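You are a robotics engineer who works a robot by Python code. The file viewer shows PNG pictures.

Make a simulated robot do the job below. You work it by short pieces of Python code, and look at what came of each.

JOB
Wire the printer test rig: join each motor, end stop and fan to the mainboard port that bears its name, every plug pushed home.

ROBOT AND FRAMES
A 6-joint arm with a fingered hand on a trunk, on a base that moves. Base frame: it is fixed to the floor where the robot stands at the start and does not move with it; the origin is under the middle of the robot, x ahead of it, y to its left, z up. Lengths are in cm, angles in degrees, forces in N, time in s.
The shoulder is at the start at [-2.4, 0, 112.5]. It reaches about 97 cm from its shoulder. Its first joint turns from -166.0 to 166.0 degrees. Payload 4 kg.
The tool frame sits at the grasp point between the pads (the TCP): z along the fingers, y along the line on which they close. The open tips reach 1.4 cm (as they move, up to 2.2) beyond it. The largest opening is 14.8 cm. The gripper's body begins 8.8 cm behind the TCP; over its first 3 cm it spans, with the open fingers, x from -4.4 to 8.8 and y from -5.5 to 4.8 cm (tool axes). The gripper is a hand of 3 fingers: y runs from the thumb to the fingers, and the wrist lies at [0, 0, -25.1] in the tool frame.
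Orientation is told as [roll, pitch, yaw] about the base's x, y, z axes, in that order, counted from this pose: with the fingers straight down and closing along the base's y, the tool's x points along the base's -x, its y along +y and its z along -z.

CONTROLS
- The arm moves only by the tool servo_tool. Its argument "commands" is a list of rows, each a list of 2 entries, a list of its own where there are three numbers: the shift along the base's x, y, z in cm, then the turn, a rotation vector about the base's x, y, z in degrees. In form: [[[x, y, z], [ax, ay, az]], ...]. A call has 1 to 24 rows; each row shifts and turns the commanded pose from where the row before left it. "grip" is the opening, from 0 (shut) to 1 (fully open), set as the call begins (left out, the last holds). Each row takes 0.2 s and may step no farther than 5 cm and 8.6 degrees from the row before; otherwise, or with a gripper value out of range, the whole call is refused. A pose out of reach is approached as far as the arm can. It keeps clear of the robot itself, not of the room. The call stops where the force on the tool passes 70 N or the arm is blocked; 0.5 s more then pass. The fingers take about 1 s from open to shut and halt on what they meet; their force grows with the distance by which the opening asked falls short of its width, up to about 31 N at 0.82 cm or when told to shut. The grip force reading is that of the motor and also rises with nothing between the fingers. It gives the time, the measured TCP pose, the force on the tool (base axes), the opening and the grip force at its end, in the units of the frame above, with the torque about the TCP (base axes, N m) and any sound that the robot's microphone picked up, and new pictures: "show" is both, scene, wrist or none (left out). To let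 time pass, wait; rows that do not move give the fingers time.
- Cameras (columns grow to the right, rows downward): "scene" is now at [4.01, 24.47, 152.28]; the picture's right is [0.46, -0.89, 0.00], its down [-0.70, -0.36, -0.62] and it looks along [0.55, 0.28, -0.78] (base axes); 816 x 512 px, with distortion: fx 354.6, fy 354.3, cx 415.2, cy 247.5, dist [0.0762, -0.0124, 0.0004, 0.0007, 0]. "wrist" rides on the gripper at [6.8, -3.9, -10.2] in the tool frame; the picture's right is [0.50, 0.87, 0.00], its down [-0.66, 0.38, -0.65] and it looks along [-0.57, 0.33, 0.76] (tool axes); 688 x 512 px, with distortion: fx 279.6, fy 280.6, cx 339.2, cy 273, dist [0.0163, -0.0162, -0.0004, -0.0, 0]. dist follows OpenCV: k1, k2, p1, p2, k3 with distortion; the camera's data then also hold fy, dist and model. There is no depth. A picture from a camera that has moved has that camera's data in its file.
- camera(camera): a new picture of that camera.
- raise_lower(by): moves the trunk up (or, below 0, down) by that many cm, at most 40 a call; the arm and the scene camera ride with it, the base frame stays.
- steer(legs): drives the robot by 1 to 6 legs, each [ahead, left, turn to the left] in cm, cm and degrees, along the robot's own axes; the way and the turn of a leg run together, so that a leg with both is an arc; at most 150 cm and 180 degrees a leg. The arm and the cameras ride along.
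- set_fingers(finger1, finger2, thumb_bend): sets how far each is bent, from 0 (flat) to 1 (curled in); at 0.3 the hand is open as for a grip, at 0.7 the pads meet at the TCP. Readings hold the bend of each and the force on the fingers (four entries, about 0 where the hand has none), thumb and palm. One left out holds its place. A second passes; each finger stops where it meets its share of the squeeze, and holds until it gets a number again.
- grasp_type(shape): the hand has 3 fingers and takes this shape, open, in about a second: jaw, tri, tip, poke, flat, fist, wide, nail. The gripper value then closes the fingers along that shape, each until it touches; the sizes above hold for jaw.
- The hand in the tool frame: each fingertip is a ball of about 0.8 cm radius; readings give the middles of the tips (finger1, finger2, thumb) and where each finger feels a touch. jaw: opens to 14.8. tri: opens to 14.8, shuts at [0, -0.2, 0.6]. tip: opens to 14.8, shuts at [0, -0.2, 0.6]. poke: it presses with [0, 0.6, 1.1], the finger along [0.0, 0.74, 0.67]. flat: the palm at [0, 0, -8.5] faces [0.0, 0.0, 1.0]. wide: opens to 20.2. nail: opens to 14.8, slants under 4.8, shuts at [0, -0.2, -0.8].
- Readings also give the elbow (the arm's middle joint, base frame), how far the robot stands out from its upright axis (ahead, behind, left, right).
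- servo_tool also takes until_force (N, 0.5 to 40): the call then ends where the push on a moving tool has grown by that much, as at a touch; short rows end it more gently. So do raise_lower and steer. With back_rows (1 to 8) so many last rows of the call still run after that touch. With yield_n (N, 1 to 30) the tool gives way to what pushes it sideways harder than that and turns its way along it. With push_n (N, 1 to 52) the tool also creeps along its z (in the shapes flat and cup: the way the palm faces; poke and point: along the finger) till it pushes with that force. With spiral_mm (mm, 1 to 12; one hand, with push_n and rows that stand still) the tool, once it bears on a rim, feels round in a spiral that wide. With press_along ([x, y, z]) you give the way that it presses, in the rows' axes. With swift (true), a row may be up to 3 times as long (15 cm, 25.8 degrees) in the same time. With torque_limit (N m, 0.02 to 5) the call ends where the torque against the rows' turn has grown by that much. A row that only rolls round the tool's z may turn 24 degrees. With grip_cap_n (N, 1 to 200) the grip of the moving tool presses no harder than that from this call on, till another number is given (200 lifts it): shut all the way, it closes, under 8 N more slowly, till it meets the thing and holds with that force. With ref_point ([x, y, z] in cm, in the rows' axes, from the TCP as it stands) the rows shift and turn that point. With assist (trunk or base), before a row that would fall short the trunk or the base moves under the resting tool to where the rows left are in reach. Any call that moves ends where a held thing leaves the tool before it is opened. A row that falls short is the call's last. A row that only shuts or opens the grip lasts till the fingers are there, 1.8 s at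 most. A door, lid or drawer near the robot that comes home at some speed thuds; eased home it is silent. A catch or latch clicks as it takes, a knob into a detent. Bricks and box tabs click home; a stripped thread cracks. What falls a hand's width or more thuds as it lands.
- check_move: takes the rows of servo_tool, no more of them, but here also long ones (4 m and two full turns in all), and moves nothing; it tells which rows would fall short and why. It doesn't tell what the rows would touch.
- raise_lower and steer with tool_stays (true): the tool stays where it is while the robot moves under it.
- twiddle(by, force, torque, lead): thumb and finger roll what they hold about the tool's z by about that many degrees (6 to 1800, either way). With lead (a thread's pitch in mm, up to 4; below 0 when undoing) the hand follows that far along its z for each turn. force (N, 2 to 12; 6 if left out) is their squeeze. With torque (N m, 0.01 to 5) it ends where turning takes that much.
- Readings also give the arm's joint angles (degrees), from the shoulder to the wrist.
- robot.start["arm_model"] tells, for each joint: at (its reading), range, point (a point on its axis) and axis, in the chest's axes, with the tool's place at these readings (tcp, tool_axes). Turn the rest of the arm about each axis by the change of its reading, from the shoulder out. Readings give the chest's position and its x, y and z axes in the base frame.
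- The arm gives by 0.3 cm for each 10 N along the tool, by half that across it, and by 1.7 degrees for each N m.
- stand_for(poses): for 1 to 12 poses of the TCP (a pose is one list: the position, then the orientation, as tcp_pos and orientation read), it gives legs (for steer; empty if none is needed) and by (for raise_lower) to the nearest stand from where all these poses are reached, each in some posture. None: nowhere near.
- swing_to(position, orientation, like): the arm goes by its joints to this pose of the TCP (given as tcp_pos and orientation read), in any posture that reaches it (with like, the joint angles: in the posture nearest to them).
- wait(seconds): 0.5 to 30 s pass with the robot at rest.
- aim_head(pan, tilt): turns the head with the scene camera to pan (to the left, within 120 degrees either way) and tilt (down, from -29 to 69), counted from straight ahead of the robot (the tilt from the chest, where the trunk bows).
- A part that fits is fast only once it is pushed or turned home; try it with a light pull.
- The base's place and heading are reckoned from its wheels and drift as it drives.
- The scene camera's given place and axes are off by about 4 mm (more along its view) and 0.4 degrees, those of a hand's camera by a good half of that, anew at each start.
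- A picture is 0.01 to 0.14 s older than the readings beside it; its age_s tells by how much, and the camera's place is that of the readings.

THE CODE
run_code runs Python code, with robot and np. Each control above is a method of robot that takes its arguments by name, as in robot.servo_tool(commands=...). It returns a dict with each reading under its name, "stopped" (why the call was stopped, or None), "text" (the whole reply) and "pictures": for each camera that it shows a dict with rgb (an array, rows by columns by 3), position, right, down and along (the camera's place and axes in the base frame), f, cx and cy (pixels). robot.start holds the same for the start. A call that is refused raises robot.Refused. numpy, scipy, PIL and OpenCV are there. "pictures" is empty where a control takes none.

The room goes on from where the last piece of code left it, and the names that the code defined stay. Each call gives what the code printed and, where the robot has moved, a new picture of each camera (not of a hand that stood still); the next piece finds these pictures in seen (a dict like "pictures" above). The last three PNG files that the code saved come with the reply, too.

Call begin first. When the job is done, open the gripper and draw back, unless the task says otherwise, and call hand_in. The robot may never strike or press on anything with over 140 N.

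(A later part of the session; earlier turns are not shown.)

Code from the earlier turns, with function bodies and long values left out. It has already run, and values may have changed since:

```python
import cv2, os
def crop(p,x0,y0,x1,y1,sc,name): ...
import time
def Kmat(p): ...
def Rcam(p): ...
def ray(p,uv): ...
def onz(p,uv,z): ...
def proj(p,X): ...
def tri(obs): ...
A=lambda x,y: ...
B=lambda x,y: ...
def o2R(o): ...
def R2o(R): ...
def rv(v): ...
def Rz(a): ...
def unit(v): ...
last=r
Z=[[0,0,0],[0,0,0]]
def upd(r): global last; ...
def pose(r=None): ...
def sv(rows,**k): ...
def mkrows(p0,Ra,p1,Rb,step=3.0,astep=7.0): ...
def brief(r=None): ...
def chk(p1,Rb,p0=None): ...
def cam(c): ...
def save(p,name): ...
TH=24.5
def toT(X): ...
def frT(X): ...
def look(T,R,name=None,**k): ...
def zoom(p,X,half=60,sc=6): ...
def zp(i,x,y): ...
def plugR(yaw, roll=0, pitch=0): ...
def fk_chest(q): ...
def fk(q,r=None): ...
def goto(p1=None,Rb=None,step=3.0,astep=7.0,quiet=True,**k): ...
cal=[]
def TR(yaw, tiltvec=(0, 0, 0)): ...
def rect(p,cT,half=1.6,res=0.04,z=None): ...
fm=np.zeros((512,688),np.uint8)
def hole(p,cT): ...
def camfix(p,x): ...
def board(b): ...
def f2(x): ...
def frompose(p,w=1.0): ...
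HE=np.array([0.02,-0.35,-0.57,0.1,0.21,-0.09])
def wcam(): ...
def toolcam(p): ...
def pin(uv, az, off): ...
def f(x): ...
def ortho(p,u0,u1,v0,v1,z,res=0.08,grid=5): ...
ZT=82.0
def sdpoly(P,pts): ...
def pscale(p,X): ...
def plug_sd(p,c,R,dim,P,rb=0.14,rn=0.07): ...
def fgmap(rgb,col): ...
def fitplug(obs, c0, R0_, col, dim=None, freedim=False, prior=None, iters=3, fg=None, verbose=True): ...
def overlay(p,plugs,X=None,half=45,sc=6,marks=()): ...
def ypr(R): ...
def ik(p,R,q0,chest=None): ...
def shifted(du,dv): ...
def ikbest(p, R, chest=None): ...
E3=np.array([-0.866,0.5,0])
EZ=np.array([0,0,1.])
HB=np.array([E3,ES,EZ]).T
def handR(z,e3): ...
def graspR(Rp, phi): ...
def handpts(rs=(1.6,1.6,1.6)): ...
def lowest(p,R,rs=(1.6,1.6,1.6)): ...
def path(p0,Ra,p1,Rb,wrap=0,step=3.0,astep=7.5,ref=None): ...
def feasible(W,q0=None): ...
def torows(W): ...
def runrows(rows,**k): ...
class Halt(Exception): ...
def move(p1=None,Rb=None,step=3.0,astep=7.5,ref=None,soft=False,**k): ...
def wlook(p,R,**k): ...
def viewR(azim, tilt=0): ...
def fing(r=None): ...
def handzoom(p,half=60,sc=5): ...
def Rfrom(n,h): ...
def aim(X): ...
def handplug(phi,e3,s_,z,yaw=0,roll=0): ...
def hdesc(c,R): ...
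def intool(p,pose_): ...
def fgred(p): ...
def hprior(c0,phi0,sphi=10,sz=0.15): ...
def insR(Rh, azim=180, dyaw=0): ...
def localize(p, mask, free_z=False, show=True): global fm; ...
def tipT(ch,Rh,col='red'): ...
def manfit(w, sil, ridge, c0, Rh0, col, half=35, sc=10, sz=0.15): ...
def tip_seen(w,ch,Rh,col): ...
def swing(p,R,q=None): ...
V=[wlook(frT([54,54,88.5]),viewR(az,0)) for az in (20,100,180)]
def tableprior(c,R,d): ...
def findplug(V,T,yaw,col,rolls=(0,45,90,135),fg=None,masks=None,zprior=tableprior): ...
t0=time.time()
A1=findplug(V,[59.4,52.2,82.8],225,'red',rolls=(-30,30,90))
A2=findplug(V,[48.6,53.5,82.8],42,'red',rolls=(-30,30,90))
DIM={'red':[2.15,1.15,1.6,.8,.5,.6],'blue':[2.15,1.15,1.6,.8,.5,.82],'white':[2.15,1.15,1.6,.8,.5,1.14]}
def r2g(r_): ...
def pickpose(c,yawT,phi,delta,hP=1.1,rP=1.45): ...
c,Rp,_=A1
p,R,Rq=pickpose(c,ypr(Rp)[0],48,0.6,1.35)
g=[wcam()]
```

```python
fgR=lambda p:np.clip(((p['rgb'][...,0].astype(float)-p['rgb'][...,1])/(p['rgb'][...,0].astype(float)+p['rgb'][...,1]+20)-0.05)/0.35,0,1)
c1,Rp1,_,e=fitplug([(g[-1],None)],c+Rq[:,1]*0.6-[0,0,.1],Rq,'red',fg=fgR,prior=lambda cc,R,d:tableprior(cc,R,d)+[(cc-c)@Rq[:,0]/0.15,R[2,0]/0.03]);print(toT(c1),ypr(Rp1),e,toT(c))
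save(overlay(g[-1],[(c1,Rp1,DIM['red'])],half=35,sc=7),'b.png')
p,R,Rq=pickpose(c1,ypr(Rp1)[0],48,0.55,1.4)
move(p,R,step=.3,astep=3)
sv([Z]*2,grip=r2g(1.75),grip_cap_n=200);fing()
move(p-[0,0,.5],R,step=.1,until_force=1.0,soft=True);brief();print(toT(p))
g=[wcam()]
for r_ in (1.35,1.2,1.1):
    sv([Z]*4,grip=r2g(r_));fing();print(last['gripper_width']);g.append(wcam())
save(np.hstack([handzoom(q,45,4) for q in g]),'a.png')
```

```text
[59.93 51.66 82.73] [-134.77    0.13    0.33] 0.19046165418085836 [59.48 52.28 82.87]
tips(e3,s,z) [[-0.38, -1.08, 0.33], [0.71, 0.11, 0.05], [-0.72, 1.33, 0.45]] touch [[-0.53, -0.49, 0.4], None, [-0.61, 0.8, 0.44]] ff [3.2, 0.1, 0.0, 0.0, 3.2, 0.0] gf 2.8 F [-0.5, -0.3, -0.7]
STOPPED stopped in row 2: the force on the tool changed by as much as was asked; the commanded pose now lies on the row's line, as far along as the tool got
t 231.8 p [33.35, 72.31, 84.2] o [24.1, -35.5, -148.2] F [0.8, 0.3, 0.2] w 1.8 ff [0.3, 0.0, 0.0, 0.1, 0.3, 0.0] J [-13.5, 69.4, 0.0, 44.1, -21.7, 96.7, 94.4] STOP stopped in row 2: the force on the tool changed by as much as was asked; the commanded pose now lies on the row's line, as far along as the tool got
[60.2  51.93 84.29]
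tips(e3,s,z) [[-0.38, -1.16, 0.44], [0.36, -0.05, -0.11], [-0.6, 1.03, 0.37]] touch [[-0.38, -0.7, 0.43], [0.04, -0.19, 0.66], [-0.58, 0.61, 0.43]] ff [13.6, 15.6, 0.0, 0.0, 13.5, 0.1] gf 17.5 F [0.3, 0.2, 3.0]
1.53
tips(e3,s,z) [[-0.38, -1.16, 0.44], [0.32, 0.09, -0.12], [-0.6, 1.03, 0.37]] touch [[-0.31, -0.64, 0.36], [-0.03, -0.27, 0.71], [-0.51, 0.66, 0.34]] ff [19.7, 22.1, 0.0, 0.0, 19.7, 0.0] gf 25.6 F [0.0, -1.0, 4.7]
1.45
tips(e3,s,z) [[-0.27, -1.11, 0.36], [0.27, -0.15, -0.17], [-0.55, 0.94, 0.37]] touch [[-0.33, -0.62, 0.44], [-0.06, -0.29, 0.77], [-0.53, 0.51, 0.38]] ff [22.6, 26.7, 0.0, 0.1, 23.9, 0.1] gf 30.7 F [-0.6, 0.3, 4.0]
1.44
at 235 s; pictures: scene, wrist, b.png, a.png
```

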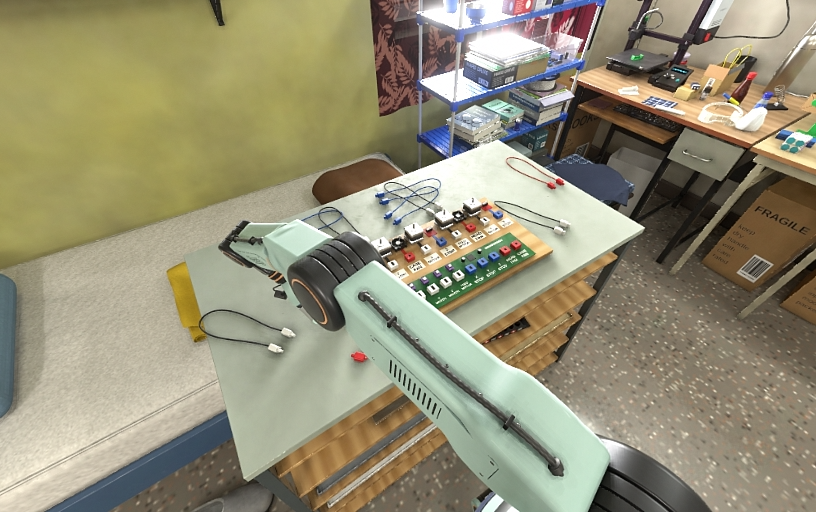

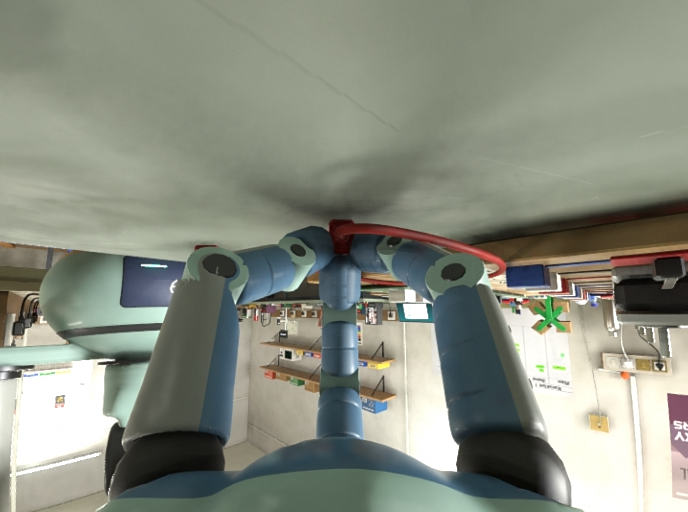

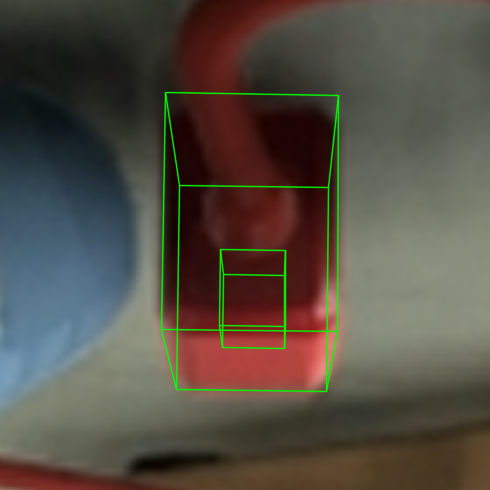

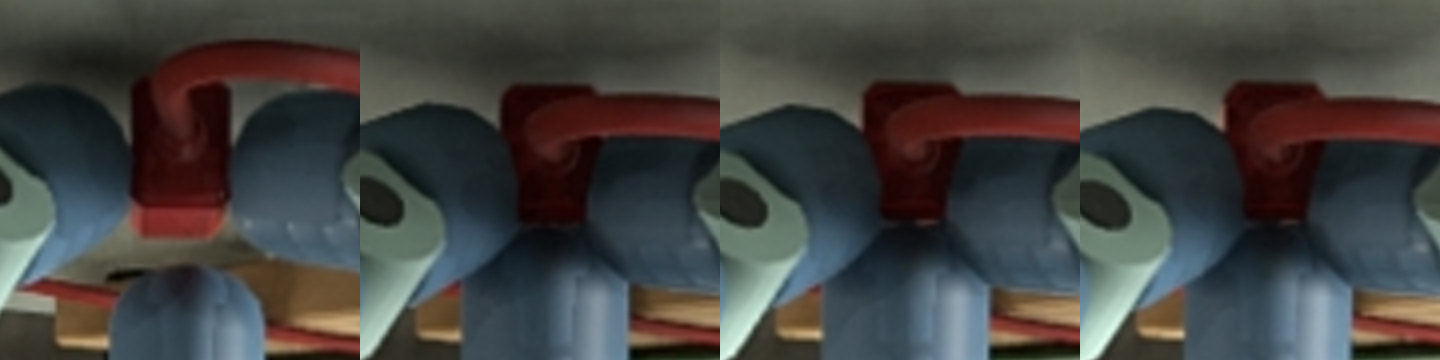

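```python
sv([Z]*2,grip=0.0,grip_cap_n=4)
sv([[[0,0,.15],[0,0,0]]]+[Z]*4,grip=r2g(2.1),grip_cap_n=10);fing()
sv([[[0,0,1],[0,0,0]]]*4);fing()
def sf(**k):
    r=upd(robot.set_fingers(**k));return r
for b in (0.62,0.64,0.66,0.68,0.64,0.66):
    sf(finger1=b,thumb_bend=b);T=np.array(last['fingertips'])@HB;print(b,T.round(2).tolist(),last['bend'])
sf(finger2=0.45)
for b in (0.62,0.64,0.66,0.68,0.64,0.66):
    sf(finger1=b,thumb_bend=b);T=np.array(last['fingertips'])@HB;print(b,T.round(2).tolist(),last['bend'])
```

```text
tips(e3,s,z) [[-1.04, -1.88, 0.59], [2.0, -0.04, 0.56], [-1.08, 1.88, 0.65]] touch [] ff [0.0, 0.0, 0.0, 0.0, 0.0, 0.1] gf 0.1 F [-0.7, -0.6, 0.9]
tips(e3,s,z) [[-1.04, -1.88, 0.59], [2.0, -0.04, 0.56], [-1.08, 1.88, 0.65]] touch [] ff [0.0, 0.0, 0.1, 0.0, 0.1, 0.0] gf 0.1 F [0.0, -0.6, -0.3]
0.62 [[-1.13, -2.06, 0.6], [2.0, -0.04, 0.56], [-1.16, 1.85, 0.59]] [0.62, 0.63, 0.63]
0.64 [[-0.97, -1.76, 0.51], [2.0, -0.04, 0.56], [-1.02, 1.7, 0.54]] [0.64, 0.63, 0.64]
0.66 [[-0.76, -1.43, 0.65], [2.0, -0.04, 0.56], [-0.78, 1.4, 0.63]] [0.66, 0.63, 0.66]
0.68 [[-0.54, -1.05, 0.57], [2.0, -0.04, 0.56], [-0.62, 1.13, 0.62]] [0.68, 0.63, 0.68]
0.64 [[-0.97, -1.53, 0.55], [2.0, -0.04, 0.56], [-0.94, 1.63, 0.55]] [0.64, 0.63, 0.64]
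0.66 [[-0.74, -1.33, 0.65], [2.0, -0.04, 0.56], [-0.75, 1.31, 0.67]] [0.66, 0.63, 0.66]
0.62 [[-1.12, -1.93, 0.6], [5.34, -0.05, 0.6], [-1.16, 1.94, 0.61]] [0.62, 0.45, 0.62]
0.64 [[-1.01, -1.62, 0.56], [5.38, -0.02, 0.59], [-0.98, 1.62, 0.62]] [0.64, 0.45, 0.64]
0.66 [[-0.79, -1.46, 0.63], [5.38, -0.02, 0.59], [-0.78, 1.34, 0.55]] [0.66, 0.45, 0.66]
0.68 [[-0.5, -0.93, 0.64], [5.38, -0.02, 0.59], [-0.6, 0.94, 0.58]] [0.68, 0.45, 0.68]
0.64 [[-1.01, -1.54, 0.64], [5.38, -0.02, 0.59], [-0.88, 1.64, 0.6]] [0.64, 0.45, 0.64]
0.66 [[-0.74, -1.28, 0.62], [5.38, -0.02, 0.59], [-0.77, 1.36, 0.58]] [0.66, 0.45, 0.66]
at 251 s; pictures: scene, wrist
```

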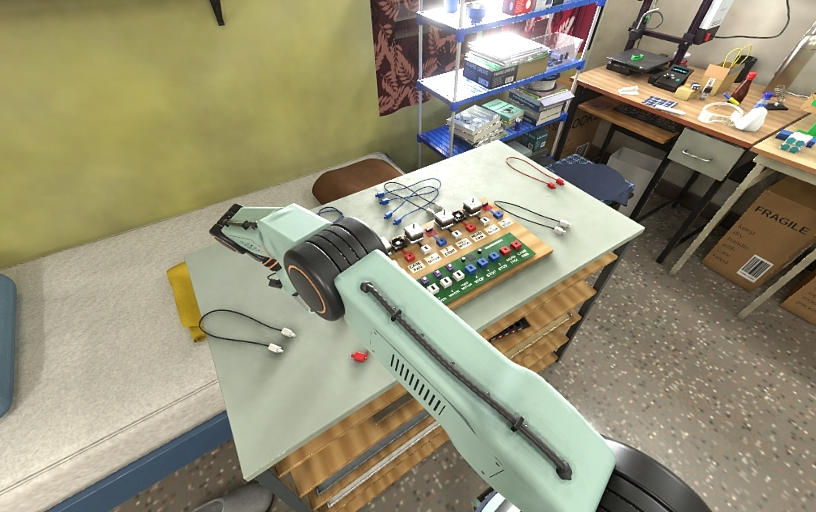

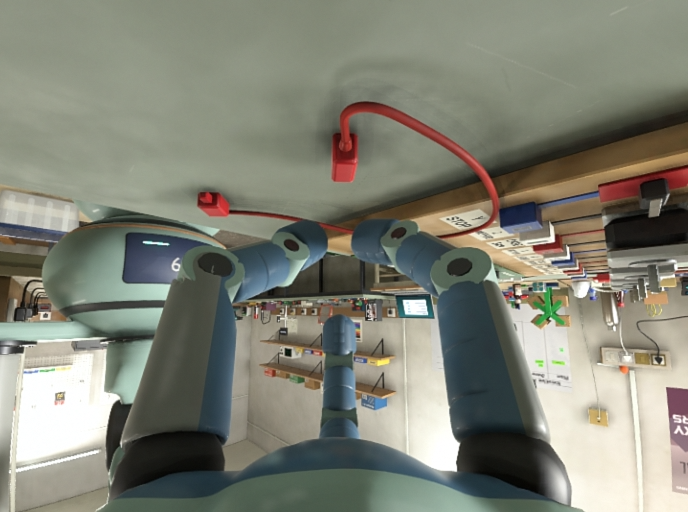

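```python
def r2b(r_): return 0.7-(r_-0.8)/18.5
sf(finger1=0.625,thumb_bend=0.625,finger2=0.5)
va=wcam()
vb=wlook(pose()[0]+[0,0,2.5],viewR(47+55,10))
c1,Rp1,_,e=fitplug([(va,None),(vb,None)],c1,Rp1,'red',fg=fgR,prior=tableprior);print(toT(c1),ypr(Rp1),e)
save(np.hstack([overlay(q,[(c1,Rp1,DIM['red'])],half=35,sc=5) for q in (va,vb)]),'b.png')
p,R,Rq=pickpose(c1,ypr(Rp1)[0],48,0.45,1.1,1.5)
move(p+[0,0,3.5],R);move(p+[0,0,.6],R,step=.6)
sf(finger1=0.645,thumb_bend=0.645)
move(p-[0,0,.3],R,step=.1,until_force=1.0,soft=True);brief();print(toT(p),toT(pose()[0]))
sv([[[0,0,.04],[0,0,0]],Z])
g=[wcam()]
for b in (0.665,0.68,0.69):
    sf(finger1=b,thumb_bend=b);fing();g.append(wcam())
save(np.hstack([handzoom(q,45,4) for q in g]),'a.png')
```

```text
[60.49 51.65 82.8 ] [-136.87    2.96   -0.63] 0.08949374784758153
STOPPED stopped in row 8: the force on the tool changed by as much as was asked; the commanded pose now lies on the row's line, as far along as the tool got
t 260.5 p [33.65, 72.29, 84.09] o [24.3, -35.4, -150.3] F [1.0, 0.4, 0.6] w 1.79 ff [0.0, 0.0, 0.0, 0.1, 0.9, 0.0] J [-13.0, 71.3, 0.0, 40.0, -21.1, 99.1, 94.7] STOP stopped in row 8: the force on the tool changed by as much as was asked; the commanded pose now lies on the row's line, as far along as the tool got
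[60.68 51.83 84.01] [60.6  51.83 84.09]
tips(e3,s,z) [[-0.71, -1.32, 0.57], [4.61, 0.04, 0.63], [-0.84, 1.45, 0.65]] touch [] ff [0.2, 0.0, 0.1, 0.0, 0.2, 0.0] gf 0.4 F [-0.3, -0.4, -0.2]
tips(e3,s,z) [[-0.8, -1.34, 0.77], [4.61, 0.04, 0.63], [-0.67, 0.94, 0.46]] touch [[-0.65, -0.89, 0.72], None, [-0.63, 0.51, 0.58]] ff [5.3, 0.0, 0.0, 0.0, 5.1, 0.0] gf 5.7 F [0.3, 0.2, 1.0]
tips(e3,s,z) [[-0.66, -1.41, 0.93], [4.61, 0.04, 0.63], [-0.51, 0.85, 0.58]] touch [[-0.65, -0.92, 0.82], None, [-0.54, 0.28, 0.65]] ff [6.7, 0.1, 0.0, 0.0, 6.8, 0.0] gf 6.5 F [0.5, -0.6, 1.0]
at 265 s; pictures: scene, wrist, b.png, a.png
```

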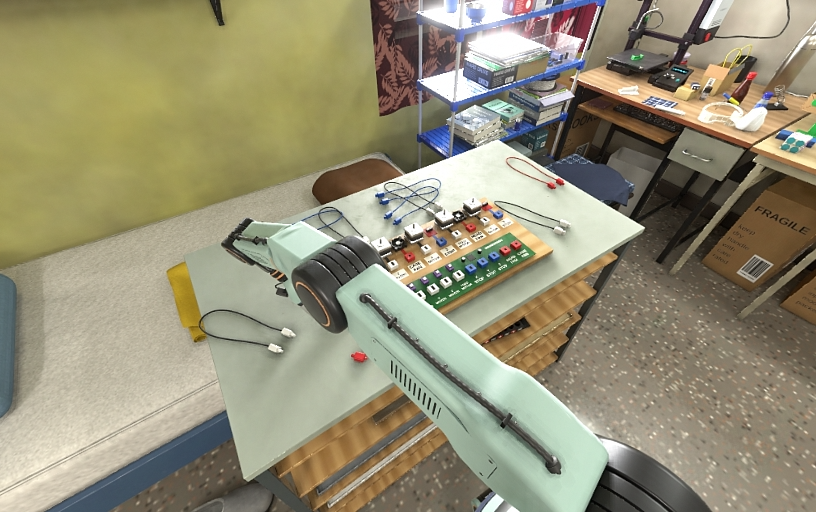

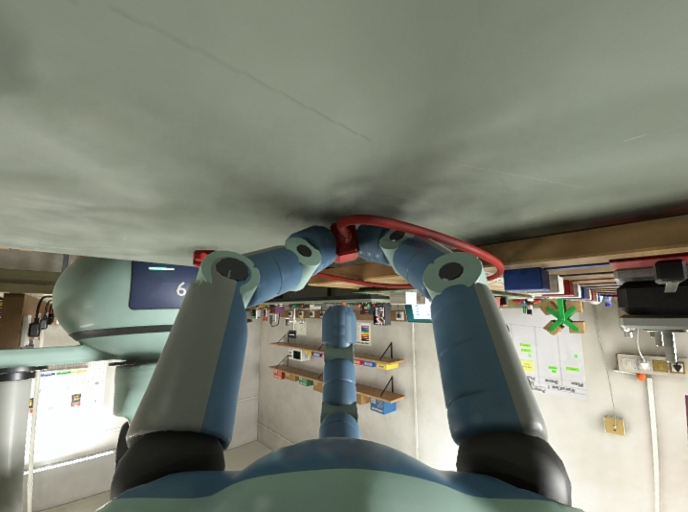

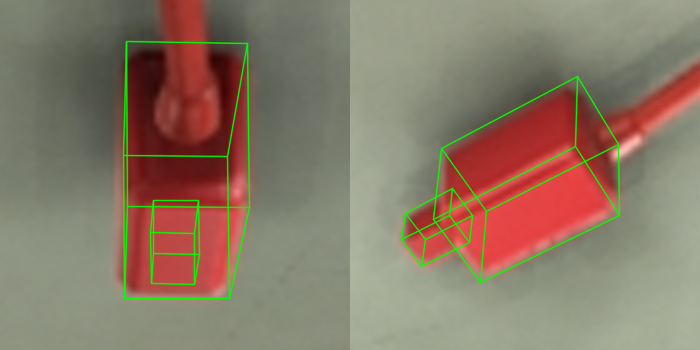

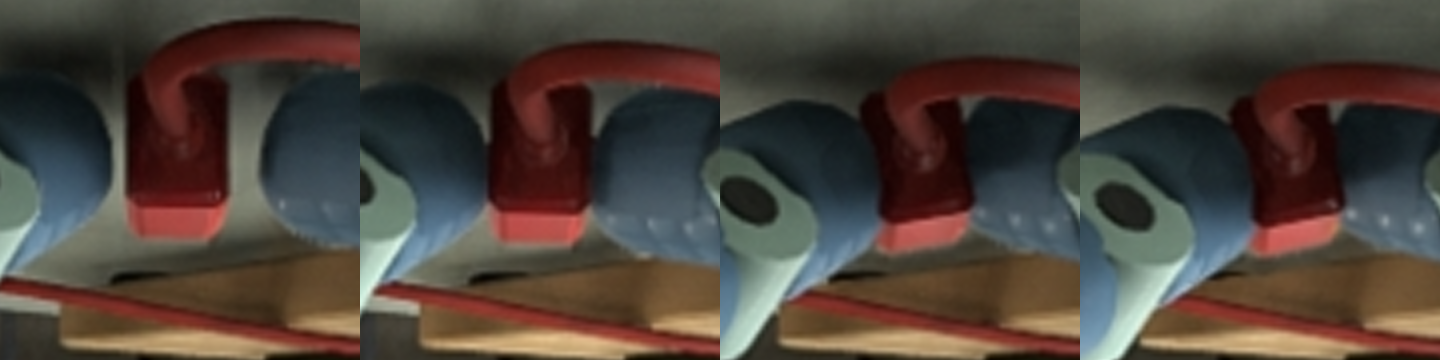

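```python
sf(finger1=0.645,thumb_bend=0.645);fing()
g=[wcam()]
sf(finger1=0.665,thumb_bend=0.665);fing()
sf(finger1=0.68,thumb_bend=0.67);fing();g.append(wcam())
sf(finger1=0.70);fing();g.append(wcam())
sv([[[0,0,.5],[0,0,0]]]*6+[Z]*2);fing();g.append(wcam())
save(np.hstack([handzoom(q,45,4) for q in g]),'a.png')
```

```text
tips(e3,s,z) [[-1.09, -1.71, 0.61], [4.61, 0.04, 0.63], [-0.94, 1.64, 0.51]] touch [[-1.41, -1.36, 1.69], None, None] ff [0.4, 0.1, 0.0, 0.0, 0.1, 0.0] gf 0.3 F [-0.5, -0.6, 0.0]
tips(e3,s,z) [[-0.72, -1.37, 0.62], [4.61, 0.04, 0.63], [-0.83, 1.42, 0.6]] touch [] ff [0.2, 0.1, 0.1, 0.0, 0.2, 0.0] gf 0.1 F [-0.5, 0.1, -0.2]
tips(e3,s,z) [[-0.61, -1.25, 0.68], [4.61, 0.04, 0.63], [-0.76, 1.13, 0.59]] touch [[-0.64, -0.53, 0.7], None, [-0.63, 0.57, 0.63]] ff [4.5, 0.0, 0.0, 0.1, 4.5, 0.0] gf 4.0 F [0.3, -0.1, -0.3]
tips(e3,s,z) [[-0.61, -1.07, 0.77], [4.61, 0.04, 0.63], [-0.74, 1.27, 0.69]] touch [[-0.6, -0.48, 0.72], None, [-0.63, 0.64, 0.7]] ff [3.6, 0.0, 0.0, 0.0, 3.8, 0.1] gf 3.6 F [-0.1, -0.5, 0.0]
tips(e3,s,z) [[-0.61, -1.07, 0.77], [4.61, 0.04, 0.63], [-0.74, 1.27, 0.69]] touch [[-0.7, -0.53, 0.71], None, [-0.6, 0.74, 0.7]] ff [3.8, 0.0, 0.1, 0.0, 3.7, 0.0] gf 4.0 F [-0.7, -0.1, 0.0]
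at 271 s; pictures: scene, wrist, a.png
```

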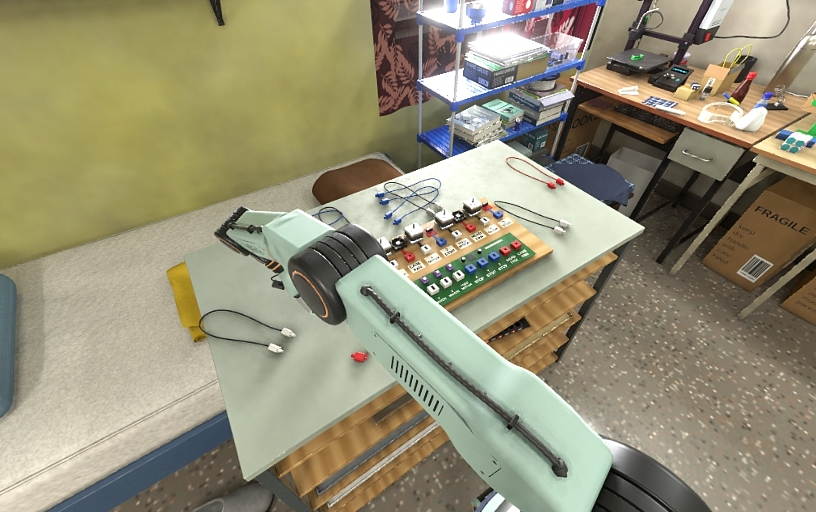

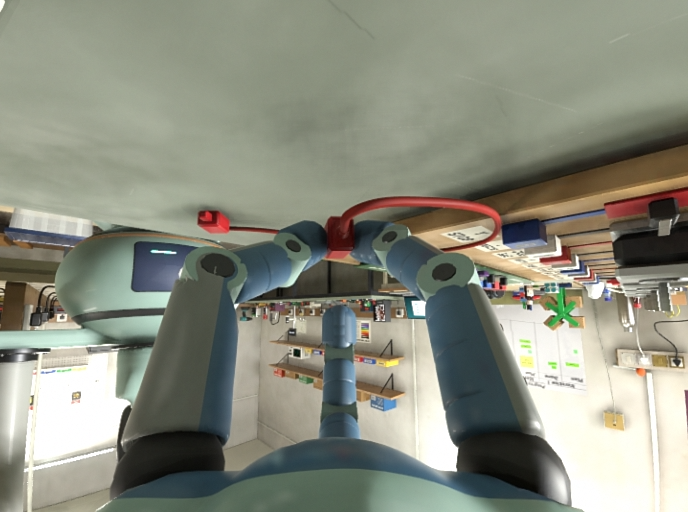

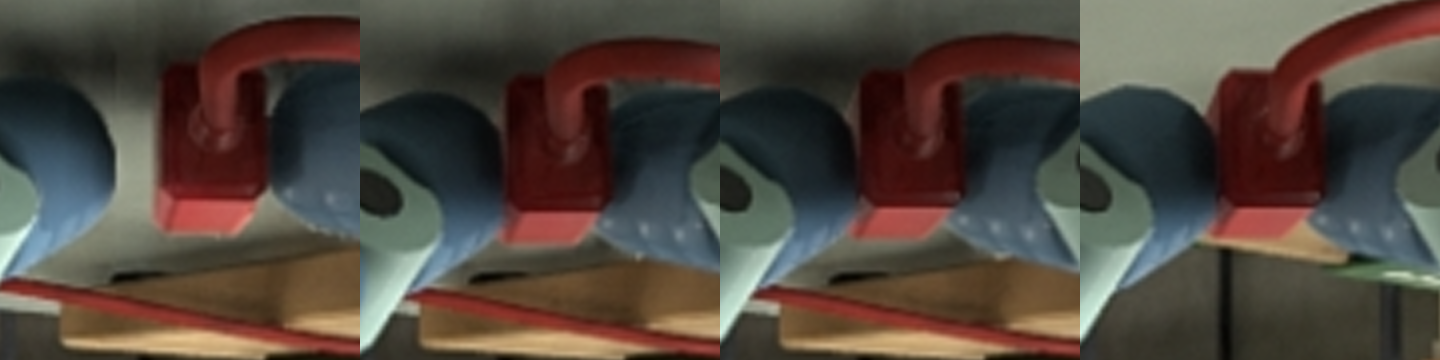

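```python
CQ=[camfix(frompose(p,.5),HE) for p in cal]
print('FL top',toT(tri([(CQ[0],(519,120)),(CQ[16],(574,93))])[0]),tri([(CQ[0],(519,120)),(CQ[16],(574,93))])[1])
print('FR top',toT(tri([(CQ[3],(127,107)),(CQ[16],(93,85))])[0]))
print('PCB FL',toT(tri([(CQ[0],(423,145)),(CQ[16],(519,105))])[0]),'PCB FR',toT(tri([(CQ[3],(233,135)),(CQ[16],(148,99))])[0]))
save(np.vstack([np.hstack([ortho(CQ[i],44,60,34,48,83.8,0.035,2) for i in (0,10,11,16)]),np.hstack([ortho(CQ[i],44,60,-8,6,83.8,0.035,2) for i in (3,4,6,16)])]),'a.png')
```

```text
FL top [47.   43.53 83.97] [0.04, 0.04]
FR top [46.76 -4.31 83.48]
PCB FL [48.19 38.22 84.33] PCB FR [47.99  1.22 84.08]
at 271 s; pictures: a.png
```

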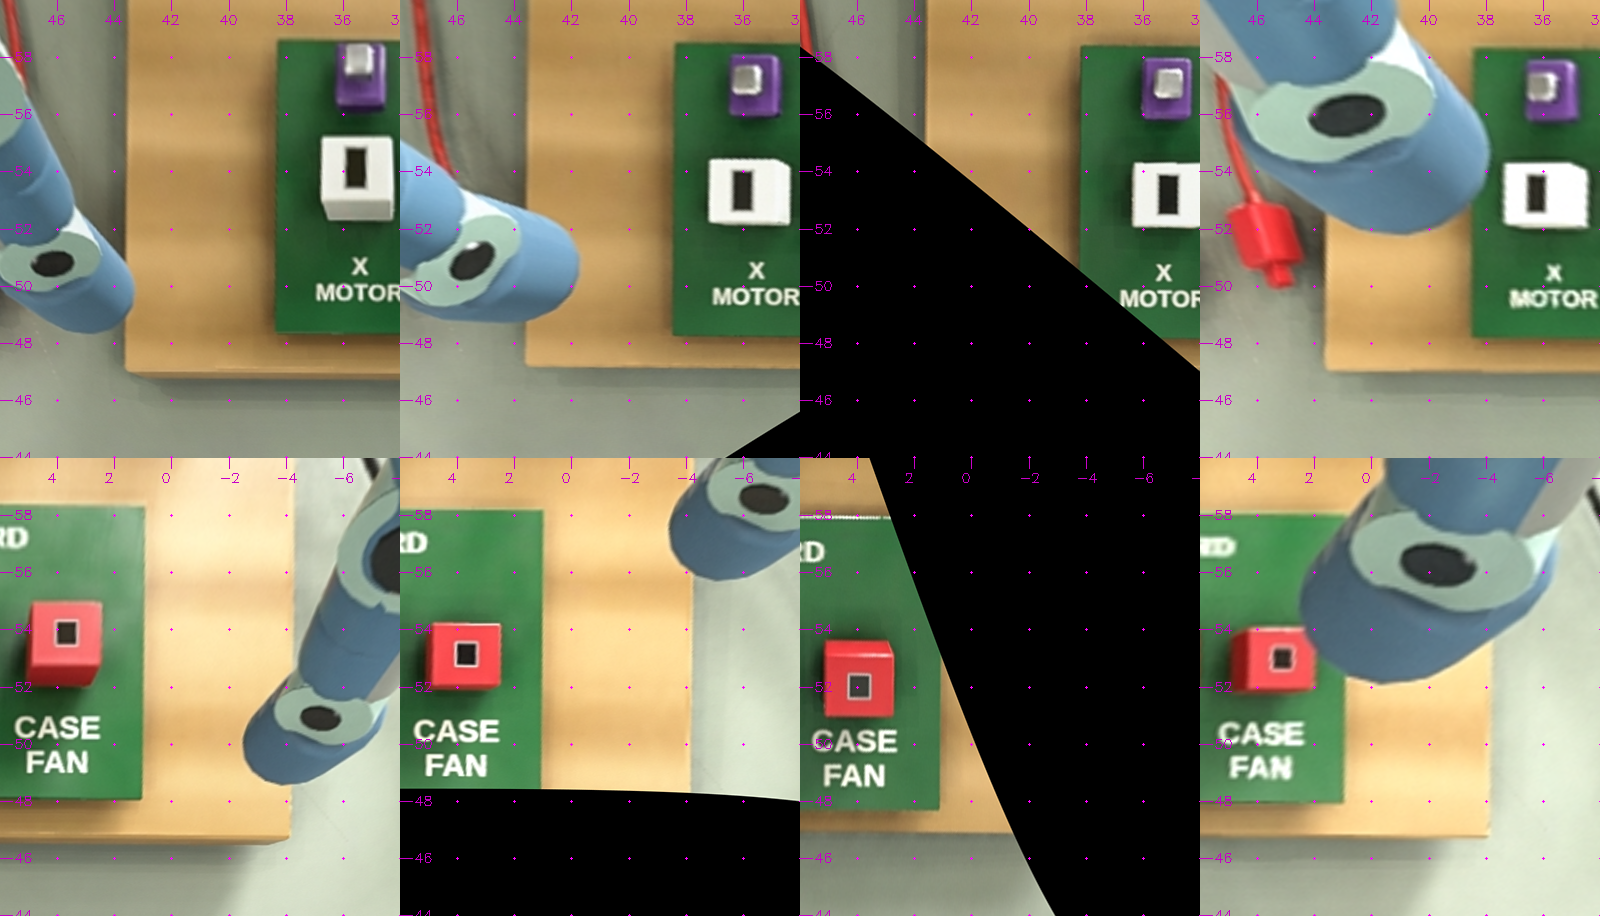

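```python
def Pnow():
    T=np.array(last['fingertips']);return (T[0]+T[2])/2
sf(finger2=0.63)
Rw=viewR(90,0);Pt=Pnow();print(HB.T@Pt)
edge=frT([59,43.5,83.8]);nout=frT([0,1,0])
def arcP(phi,rad=1.95,hoff=0.0):
    s_,c_=np.sin(np.radians(phi)),np.cos(np.radians(phi))
    return edge+nout*(rad*s_+hoff*c_)+np.array([0,0,1.])*(rad*c_-hoff*s_)
move(frT([59,49,88.5]),Rw,step=1.5);
move(arcP(50)+nout*1.0-Rw@Pt,Rw,step=1);brief()
g=[wcam()]
move(arcP(50)+nout*0.3-Rw@Pt,Rw,step=.3)
prev=arcP(50)+nout*0.3
for ph in (48,40,32,24,16,8,0):
    d=arcP(ph)-prev;prev=arcP(ph)
    r=sv([[(d/2).tolist(),[0,0,0]]]*2+[Z]*2);print(ph,toT(r['mean force']),r['finger forces'],(np.array(r['fingertips'])@HB).round(2)[[0,2]].tolist());g.append(wcam())
    if np.linalg.norm(r['mean force'])>5: break
save(np.vstack([np.hstack([handzoom(q,45,4) for q in (g+g)[i:i+4]]) for i in (0,4)]),'a.png')
```

```text
[-0.57 -0.15  0.67]
t 275.5 p [34.76, 65.73, 85.49] o [0.0, 0.0, -95.5] F [-0.3, 0.1, 1.2] w 0.86 ff [5.4, 0.1, 0.0, 0.1, 5.5, 0.0] J [2.0, 38.3, 0.0, 96.7, 0.3, 37.4, 28.4]  
48 [-0.04 -0.32  0.06] [5.5, 0.1, 0.0, 0.0, 5.4, 0.1] [[-0.62, -1.29, 0.86], [-0.62, 1.05, 0.54]]
40 [-0.1  -0.03 -0.11] [5.4, 0.1, 0.0, 0.0, 5.6, 0.0] [[-0.62, -1.29, 0.86], [-0.62, 1.05, 0.54]]
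32 [-0.03  0.06  0.15] [5.4, 0.0, 0.1, 0.0, 5.5, 0.0] [[-0.62, -1.29, 0.86], [-0.62, 1.05, 0.54]]
24 [-0.12  0.41 -0.06] [5.3, 0.0, 0.0, 0.0, 5.4, 0.0] [[-0.62, -1.29, 0.86], [-0.62, 1.05, 0.54]]
16 [ 0.11 -0.12 -0.02] [5.5, 0.0, 0.0, 0.0, 5.5, 0.0] [[-0.62, -1.29, 0.86], [-0.62, 1.05, 0.54]]
8 [-0.16  0.22 -0.06] [5.4, 0.0, 0.1, 0.0, 5.6, 0.1] [[-0.62, -1.29, 0.86], [-0.62, 1.05, 0.54]]
0 [ 0.07  0.16 -0.24] [5.5, 0.0, 0.0, 0.0, 5.5, 0.1] [[-0.62, -1.29, 0.86], [-0.62, 1.05, 0.54]]
at 283 s; pictures: scene, wrist, a.png
```

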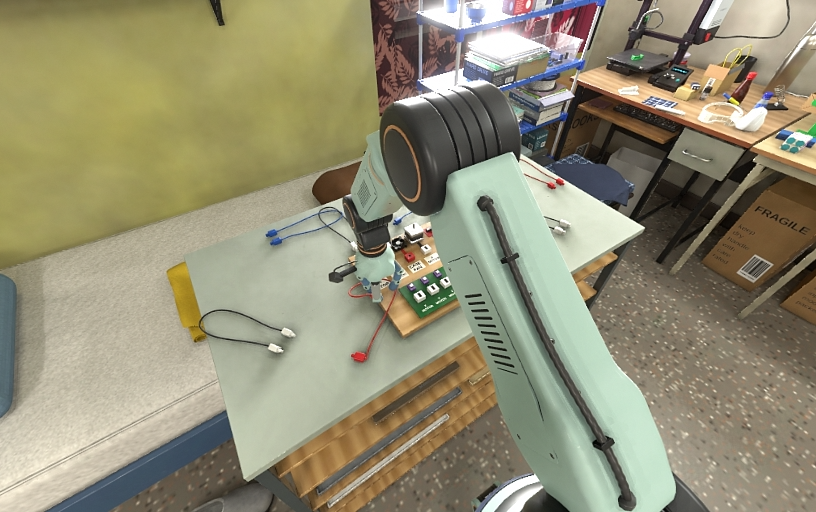

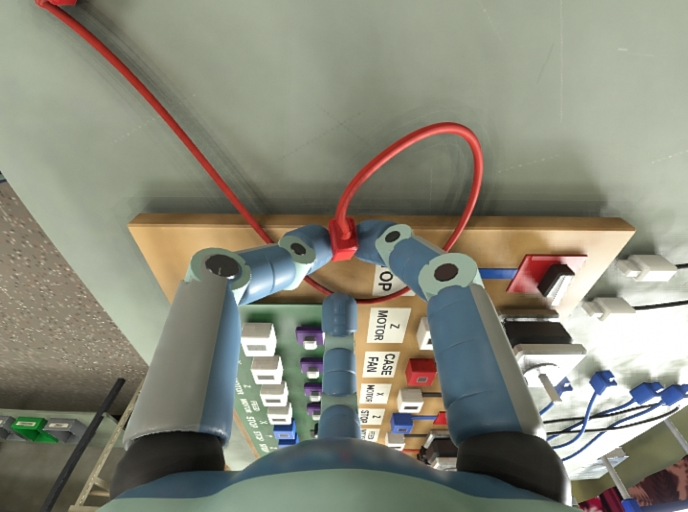

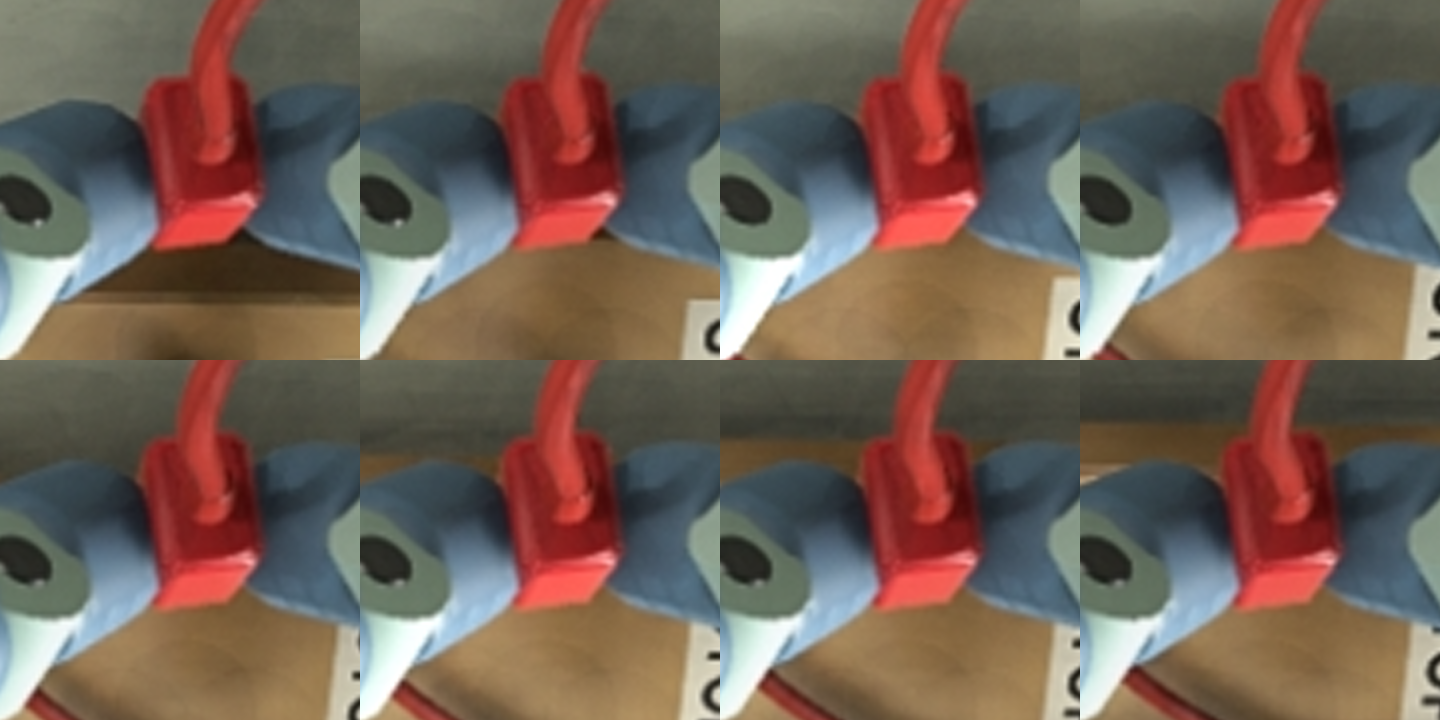

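```python
move(frT([58,48,86.0]),Rw,step=1)
g=[wcam()]
for b in (0.66,0.68,0.70,0.72,0.74,0.76,0.78):
    sf(finger2=b);fing();g.append(wcam())
    if last['finger forces'][0]<2: break
save(np.vstack([np.hstack([handzoom(q,45,4) for q in (g+g+g+g)[i:i+4]]) for i in (0,4)]),'a.png')
```

```text
tips(e3,s,z) [[-0.54, -1.04, 0.79], [2.75, -0.05, 0.74], [-0.83, 1.5, 0.77]] touch [[-0.64, -0.39, 0.84], None, [-0.64, 0.77, 0.61]] ff [4.6, 0.0, 0.1, 0.1, 4.5, 0.0] gf 4.4 F [0.5, 0.2, 0.8]
tips(e3,s,z) [[-0.56, -1.27, 0.8], [1.72, 0.08, 0.72], [-0.67, 1.14, 0.61]] touch [[-0.59, -0.57, 0.73], None, [-0.59, 0.49, 0.64]] ff [5.4, 0.0, 0.0, 0.1, 5.3, 0.0] gf 4.9 F [-0.3, 0.3, 0.5]
tips(e3,s,z) [[-0.72, -1.06, 0.79], [0.88, 0.08, 0.62], [-0.71, 1.23, 0.6]] touch [[-0.68, -0.48, 0.81], [0.4, -0.03, 1.1], [-0.82, 0.7, 0.69]] ff [3.5, 1.0, 0.1, 0.1, 3.7, 0.0] gf 4.1 F [0.9, -0.1, -0.9]
tips(e3,s,z) [[-0.74, -1.2, 0.8], [0.47, 0.09, 0.39], [-0.71, 1.22, 0.68]] touch [[-0.71, -0.51, 0.78], [0.26, 0.05, 1.13], [-0.68, 0.64, 0.67]] ff [4.4, 3.1, 0.0, 0.0, 4.5, 0.0] gf 6.4 F [-0.7, -0.5, -0.2]
tips(e3,s,z) [[-0.74, -1.03, 0.78], [0.42, -0.01, 0.27], [-0.76, 1.38, 0.69]] touch [[-0.66, -0.38, 0.89], [0.17, 0.09, 1.01], [-0.85, 0.78, 0.71]] ff [3.0, 2.4, 0.0, 0.0, 3.6, 0.1] gf 4.4 F [-0.3, -0.6, -0.4]
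tips(e3,s,z) [[-0.75, -1.01, 0.74], [0.3, 0.08, 0.3], [-0.8, 1.41, 0.64]] touch [[-0.82, -0.5, 0.82], [-0.06, 0.0, 0.96], [-0.77, 0.77, 0.63]] ff [3.5, 3.8, 0.2, 0.1, 2.7, 0.0] gf 5.2 F [0.4, -0.2, 0.0]
tips(e3,s,z) [[-0.74, -1.07, 0.74], [0.27, -0.07, 0.17], [-0.73, 1.2, 0.78]] touch [[-0.73, -0.46, 0.83], [-0.07, -0.04, 1.05], [-0.78, 0.79, 0.73]] ff [4.8, 4.9, 0.0, 0.0, 5.1, 0.0] gf 7.5 F [0.1, 0.9, -0.7]
at 292 s; pictures: scene, wrist, a.png
```

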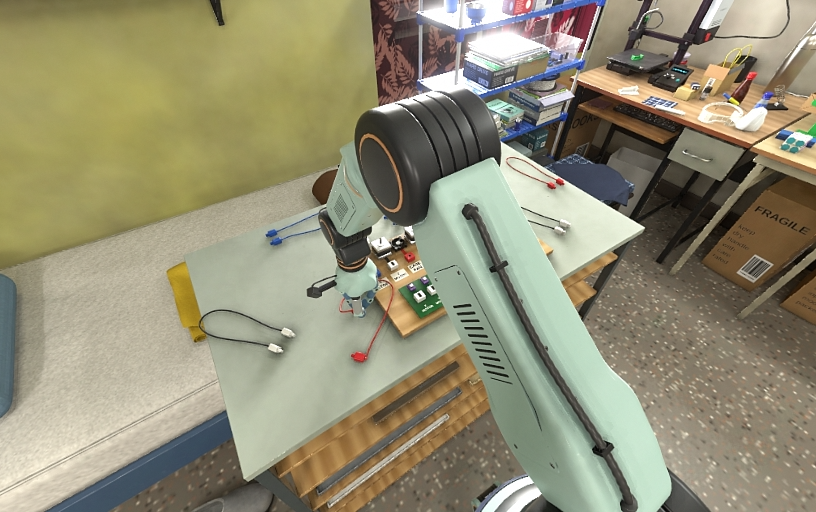

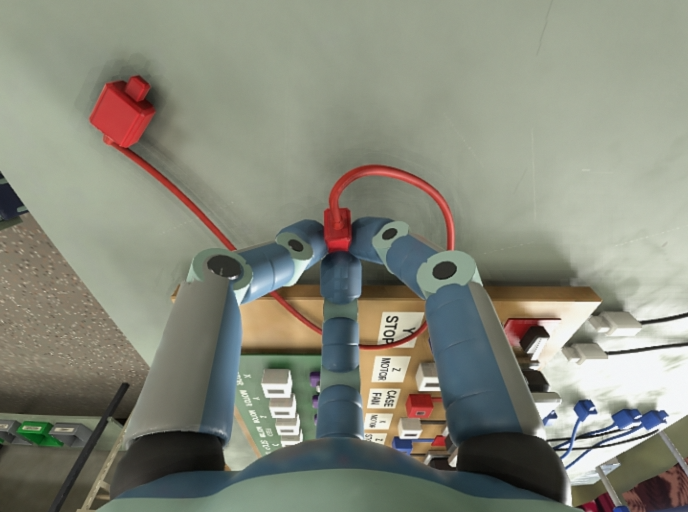

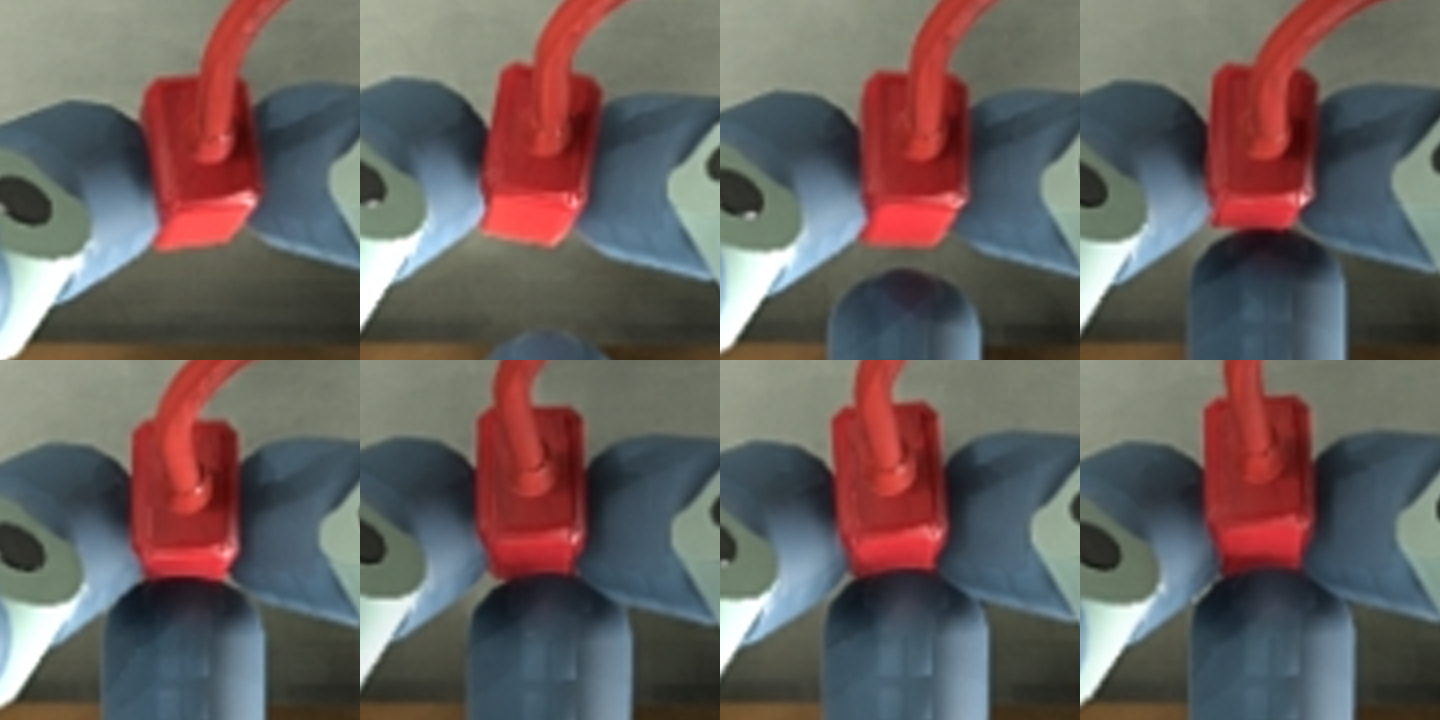

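```python
p,R,Rq=pickpose(frT([57,50,82.8]),-90,50,0.45,1.5,1.5)
move(p+[0,0,1.5],R,step=1,astep=5)
move(p-[0,0,.5],R,step=.15,until_force=1.0,soft=True);fing()
sf(finger1=0.635,thumb_bend=0.635,finger2=0.6)
sv([Z],grip_cap_n=200)
move(pose()[0]+[0,0,3.5])
va=wcam();vb=wlook(pose()[0]+[0,0,2.5],viewR(90+55,10))
c1,Rp1,_,e=fitplug([(va,None),(vb,None)],frT([57,50,82.8]),Rq,'red',fg=fgR,prior=tableprior);print(toT(c1),ypr(Rp1),e)
save(np.hstack([overlay(q,[(c1,Rp1,DIM['red'])],half=35,sc=5) for q in (va,vb)]),'b.png')
```

```text
STOPPED stopped in row 15: the force on the tool changed by as much as was asked; the commanded pose now lies on the row's line, as far along as the tool got
tips(e3,s,z) [[-0.74, -1.07, 0.74], [0.27, -0.07, 0.17], [-0.73, 1.2, 0.78]] touch [[-0.78, -0.6, 0.85], [-0.03, -0.05, 1.05], [-0.8, 0.64, 0.7]] ff [4.6, 5.2, 0.1, 0.1, 4.8, 0.0] gf 8.0 F [-0.2, -0.3, -0.6]
[56.37 50.69 82.81] [-95.79   4.94  22.48] 0.36046108829479984
at 303 s; pictures: scene, wrist, b.png
```

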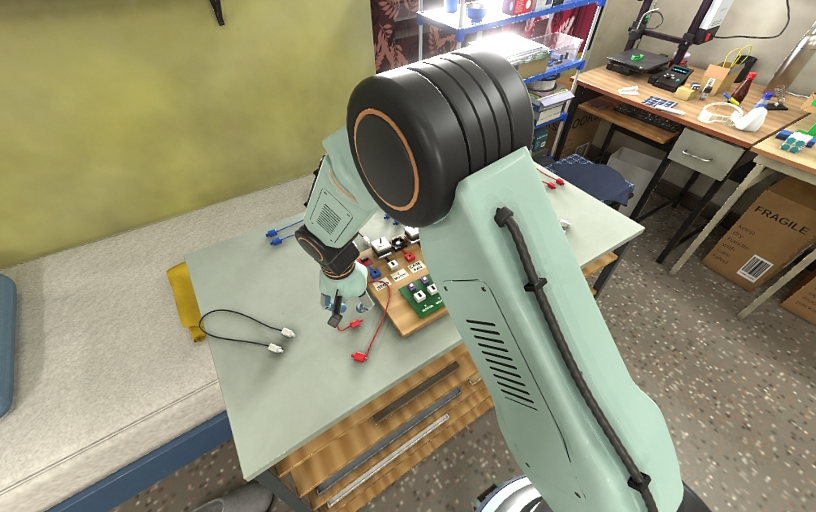

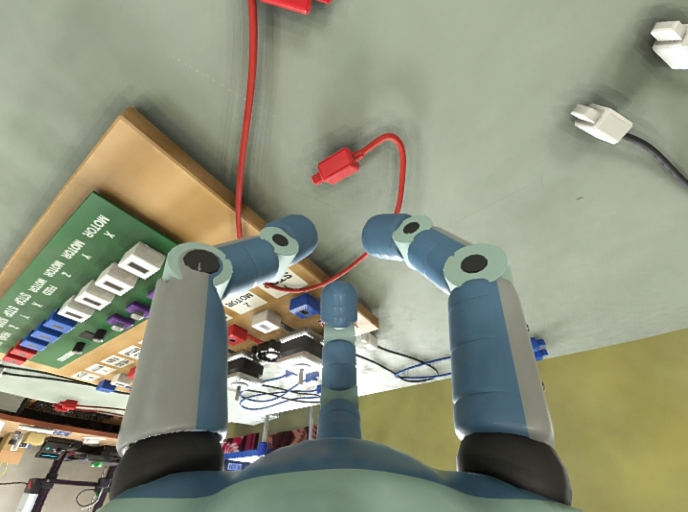

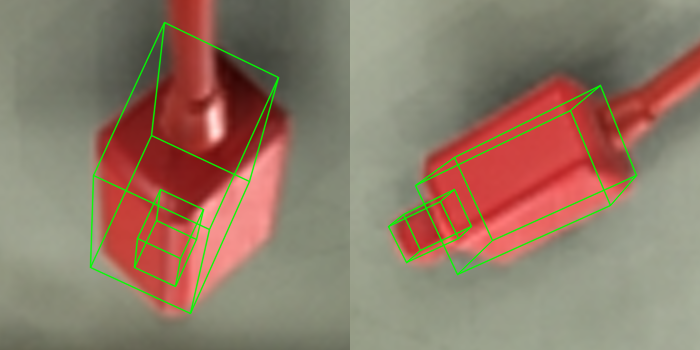

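```python
def fgB(p):
    f=p['rgb'].astype(float);return np.clip(((f[...,2]-f[...,0])/(f[...,2]+f[...,0]+20)-0.12)/0.3,0,1)
def fgW(p):
    f=cv2.GaussianBlur(p['rgb'].astype(float),(0,0),0.5);return np.clip(((f[...,0]-f[...,1])/(f.sum(2)+30)*100+1.9)/1.6,0,1)*(f.max(2)>90)
FG={'red':fgR,'blue':fgB,'white':fgW}
def fingermask(p,grow=0.22):
    m=np.zeros((512,688),np.uint8);tcm=toolcam(p)
    for az,t in zip((30,150,-90),p['tips']):
        e=np.array([np.cos(np.radians(az)),np.sin(np.radians(az)),0]);r_=t@e
        ch=[np.r_[t,.85],np.r_[e*np.interp(r_,[0,1.8,8.2],[2.3,3.55,7.9])+EZ*np.interp(r_,[1.8,8.2],[-.87,-1.55]),.9],np.r_[e*np.interp(r_,[0,1.8,8.2],[4,4.9,6.65])+EZ*np.interp(r_,[1.8,8.2],[-4.05,-4.8]),1.05],np.r_[e*3.8+EZ*-9.3,1.2]]
        for a,b in zip(ch,ch[1:]):
            for k in np.linspace(0,1,10):
                x=a*(1-k)+b*k;uv=proj(tcm,x[:3])[0];cv2.circle(m,(int(uv[0]),int(uv[1])),int((x[3]+grow)*pscale(tcm,x[:3])),1,-1)
    m[432:]=1;return m
def recentre(V,X,col,rad=1.6,z=82.85):
    P=[]
    for v in V:
        m=((FG[col](v)>.5)&(fingermask(v)==0)).astype(np.uint8);dt=cv2.distanceTransform(m,cv2.DIST_L2,5);sc=pscale(v,X);u=proj(v,X)[0]
        ys,xs=np.nonzero(dt>0.3*sc);k=np.hypot(xs-u[0],ys-u[1])<rad*sc
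        if k.sum()>5: P.append(onz(v,(np.average(xs[k],weights=dt[ys,xs][k]),np.average(ys[k],weights=dt[ys,xs][k])),z))
    return np.mean(P,0) if P else X
def locate(V,X,yawT,col,rolls=(0,45,90,-45),prior=tableprior,name='b.png',z=82.85):
    X=recentre(V,recentre(V,np.array(X,float),col,z=z),col,z=z);obs=[(v,fingermask(v)) for v in V];res=[]
    for ro in rolls: res.append(fitplug(obs,X,plugR(TH+yawT,ro),col,prior=prior,fg=FG[col],iters=3))
    res.sort(key=lambda x:x[3]);c,R,d,e=res[0]
    if abs(ypr(R)[2])>90: R=R@rv([180,0,0])
    print('plug',toT(c),'ypr',ypr(R),[(int(ypr(x[1])[2]),round(float(x[3]),3)) for x in res])
    if name: save(np.hstack([overlay(q,[(c,R,d)],half=40,sc=4) for q in V]),name)
    return c,R
def nudge(c,Rp,phi=48):
    yaw,_,roll=ypr(Rp);p,R,Rq=pickpose(c,yaw,phi,0.3,1.4)
    b=r2b(2.4);sf(finger1=b,thumb_bend=b,finger2=0.55)
    move(p+[0,0,3],R);move(p,R,step=0.4,until_force=1.5,soft=True)
    sv([[(Rq[:,1]*0.15*np.sign(roll)).tolist(),[0,0,0]]]*7+[Z]*2);sv([[(-Rq[:,1]*0.2*np.sign(roll)).tolist(),[0,0,0]]]*2)
    move(pose()[0]+[0,0,3.5],step=1);return wcam()
c1,Rp1=locate([va,vb],frT([56.4,50.7,82.85]),-95,'red')
va=nudge(c1,Rp1);vb=wlook(pose()[0]+[0,0,2.5],viewR(90+55,10))
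c1,Rp1=locate([va,vb],c1,ypr(Rp1)[0],'red',name='c.png')
```

```text
plug [56.4  50.65 82.76] ypr [-94.     3.83  44.78] [(44, 0.279), (-59, 0.344), (120, 0.345), (2, 0.367)]
STOPPED stopped in row 9: the force on the tool changed by as much as was asked; the commanded pose now lies on the row's line, as far along as the tool got
plug [57.07 50.76 82.8 ] ypr [-95.83   2.68  -0.03] [(0, 0.106), (0, 0.106), (62, 0.381), (87, 0.408)]
at 314 s; pictures: scene, wrist, b.png, c.png
```

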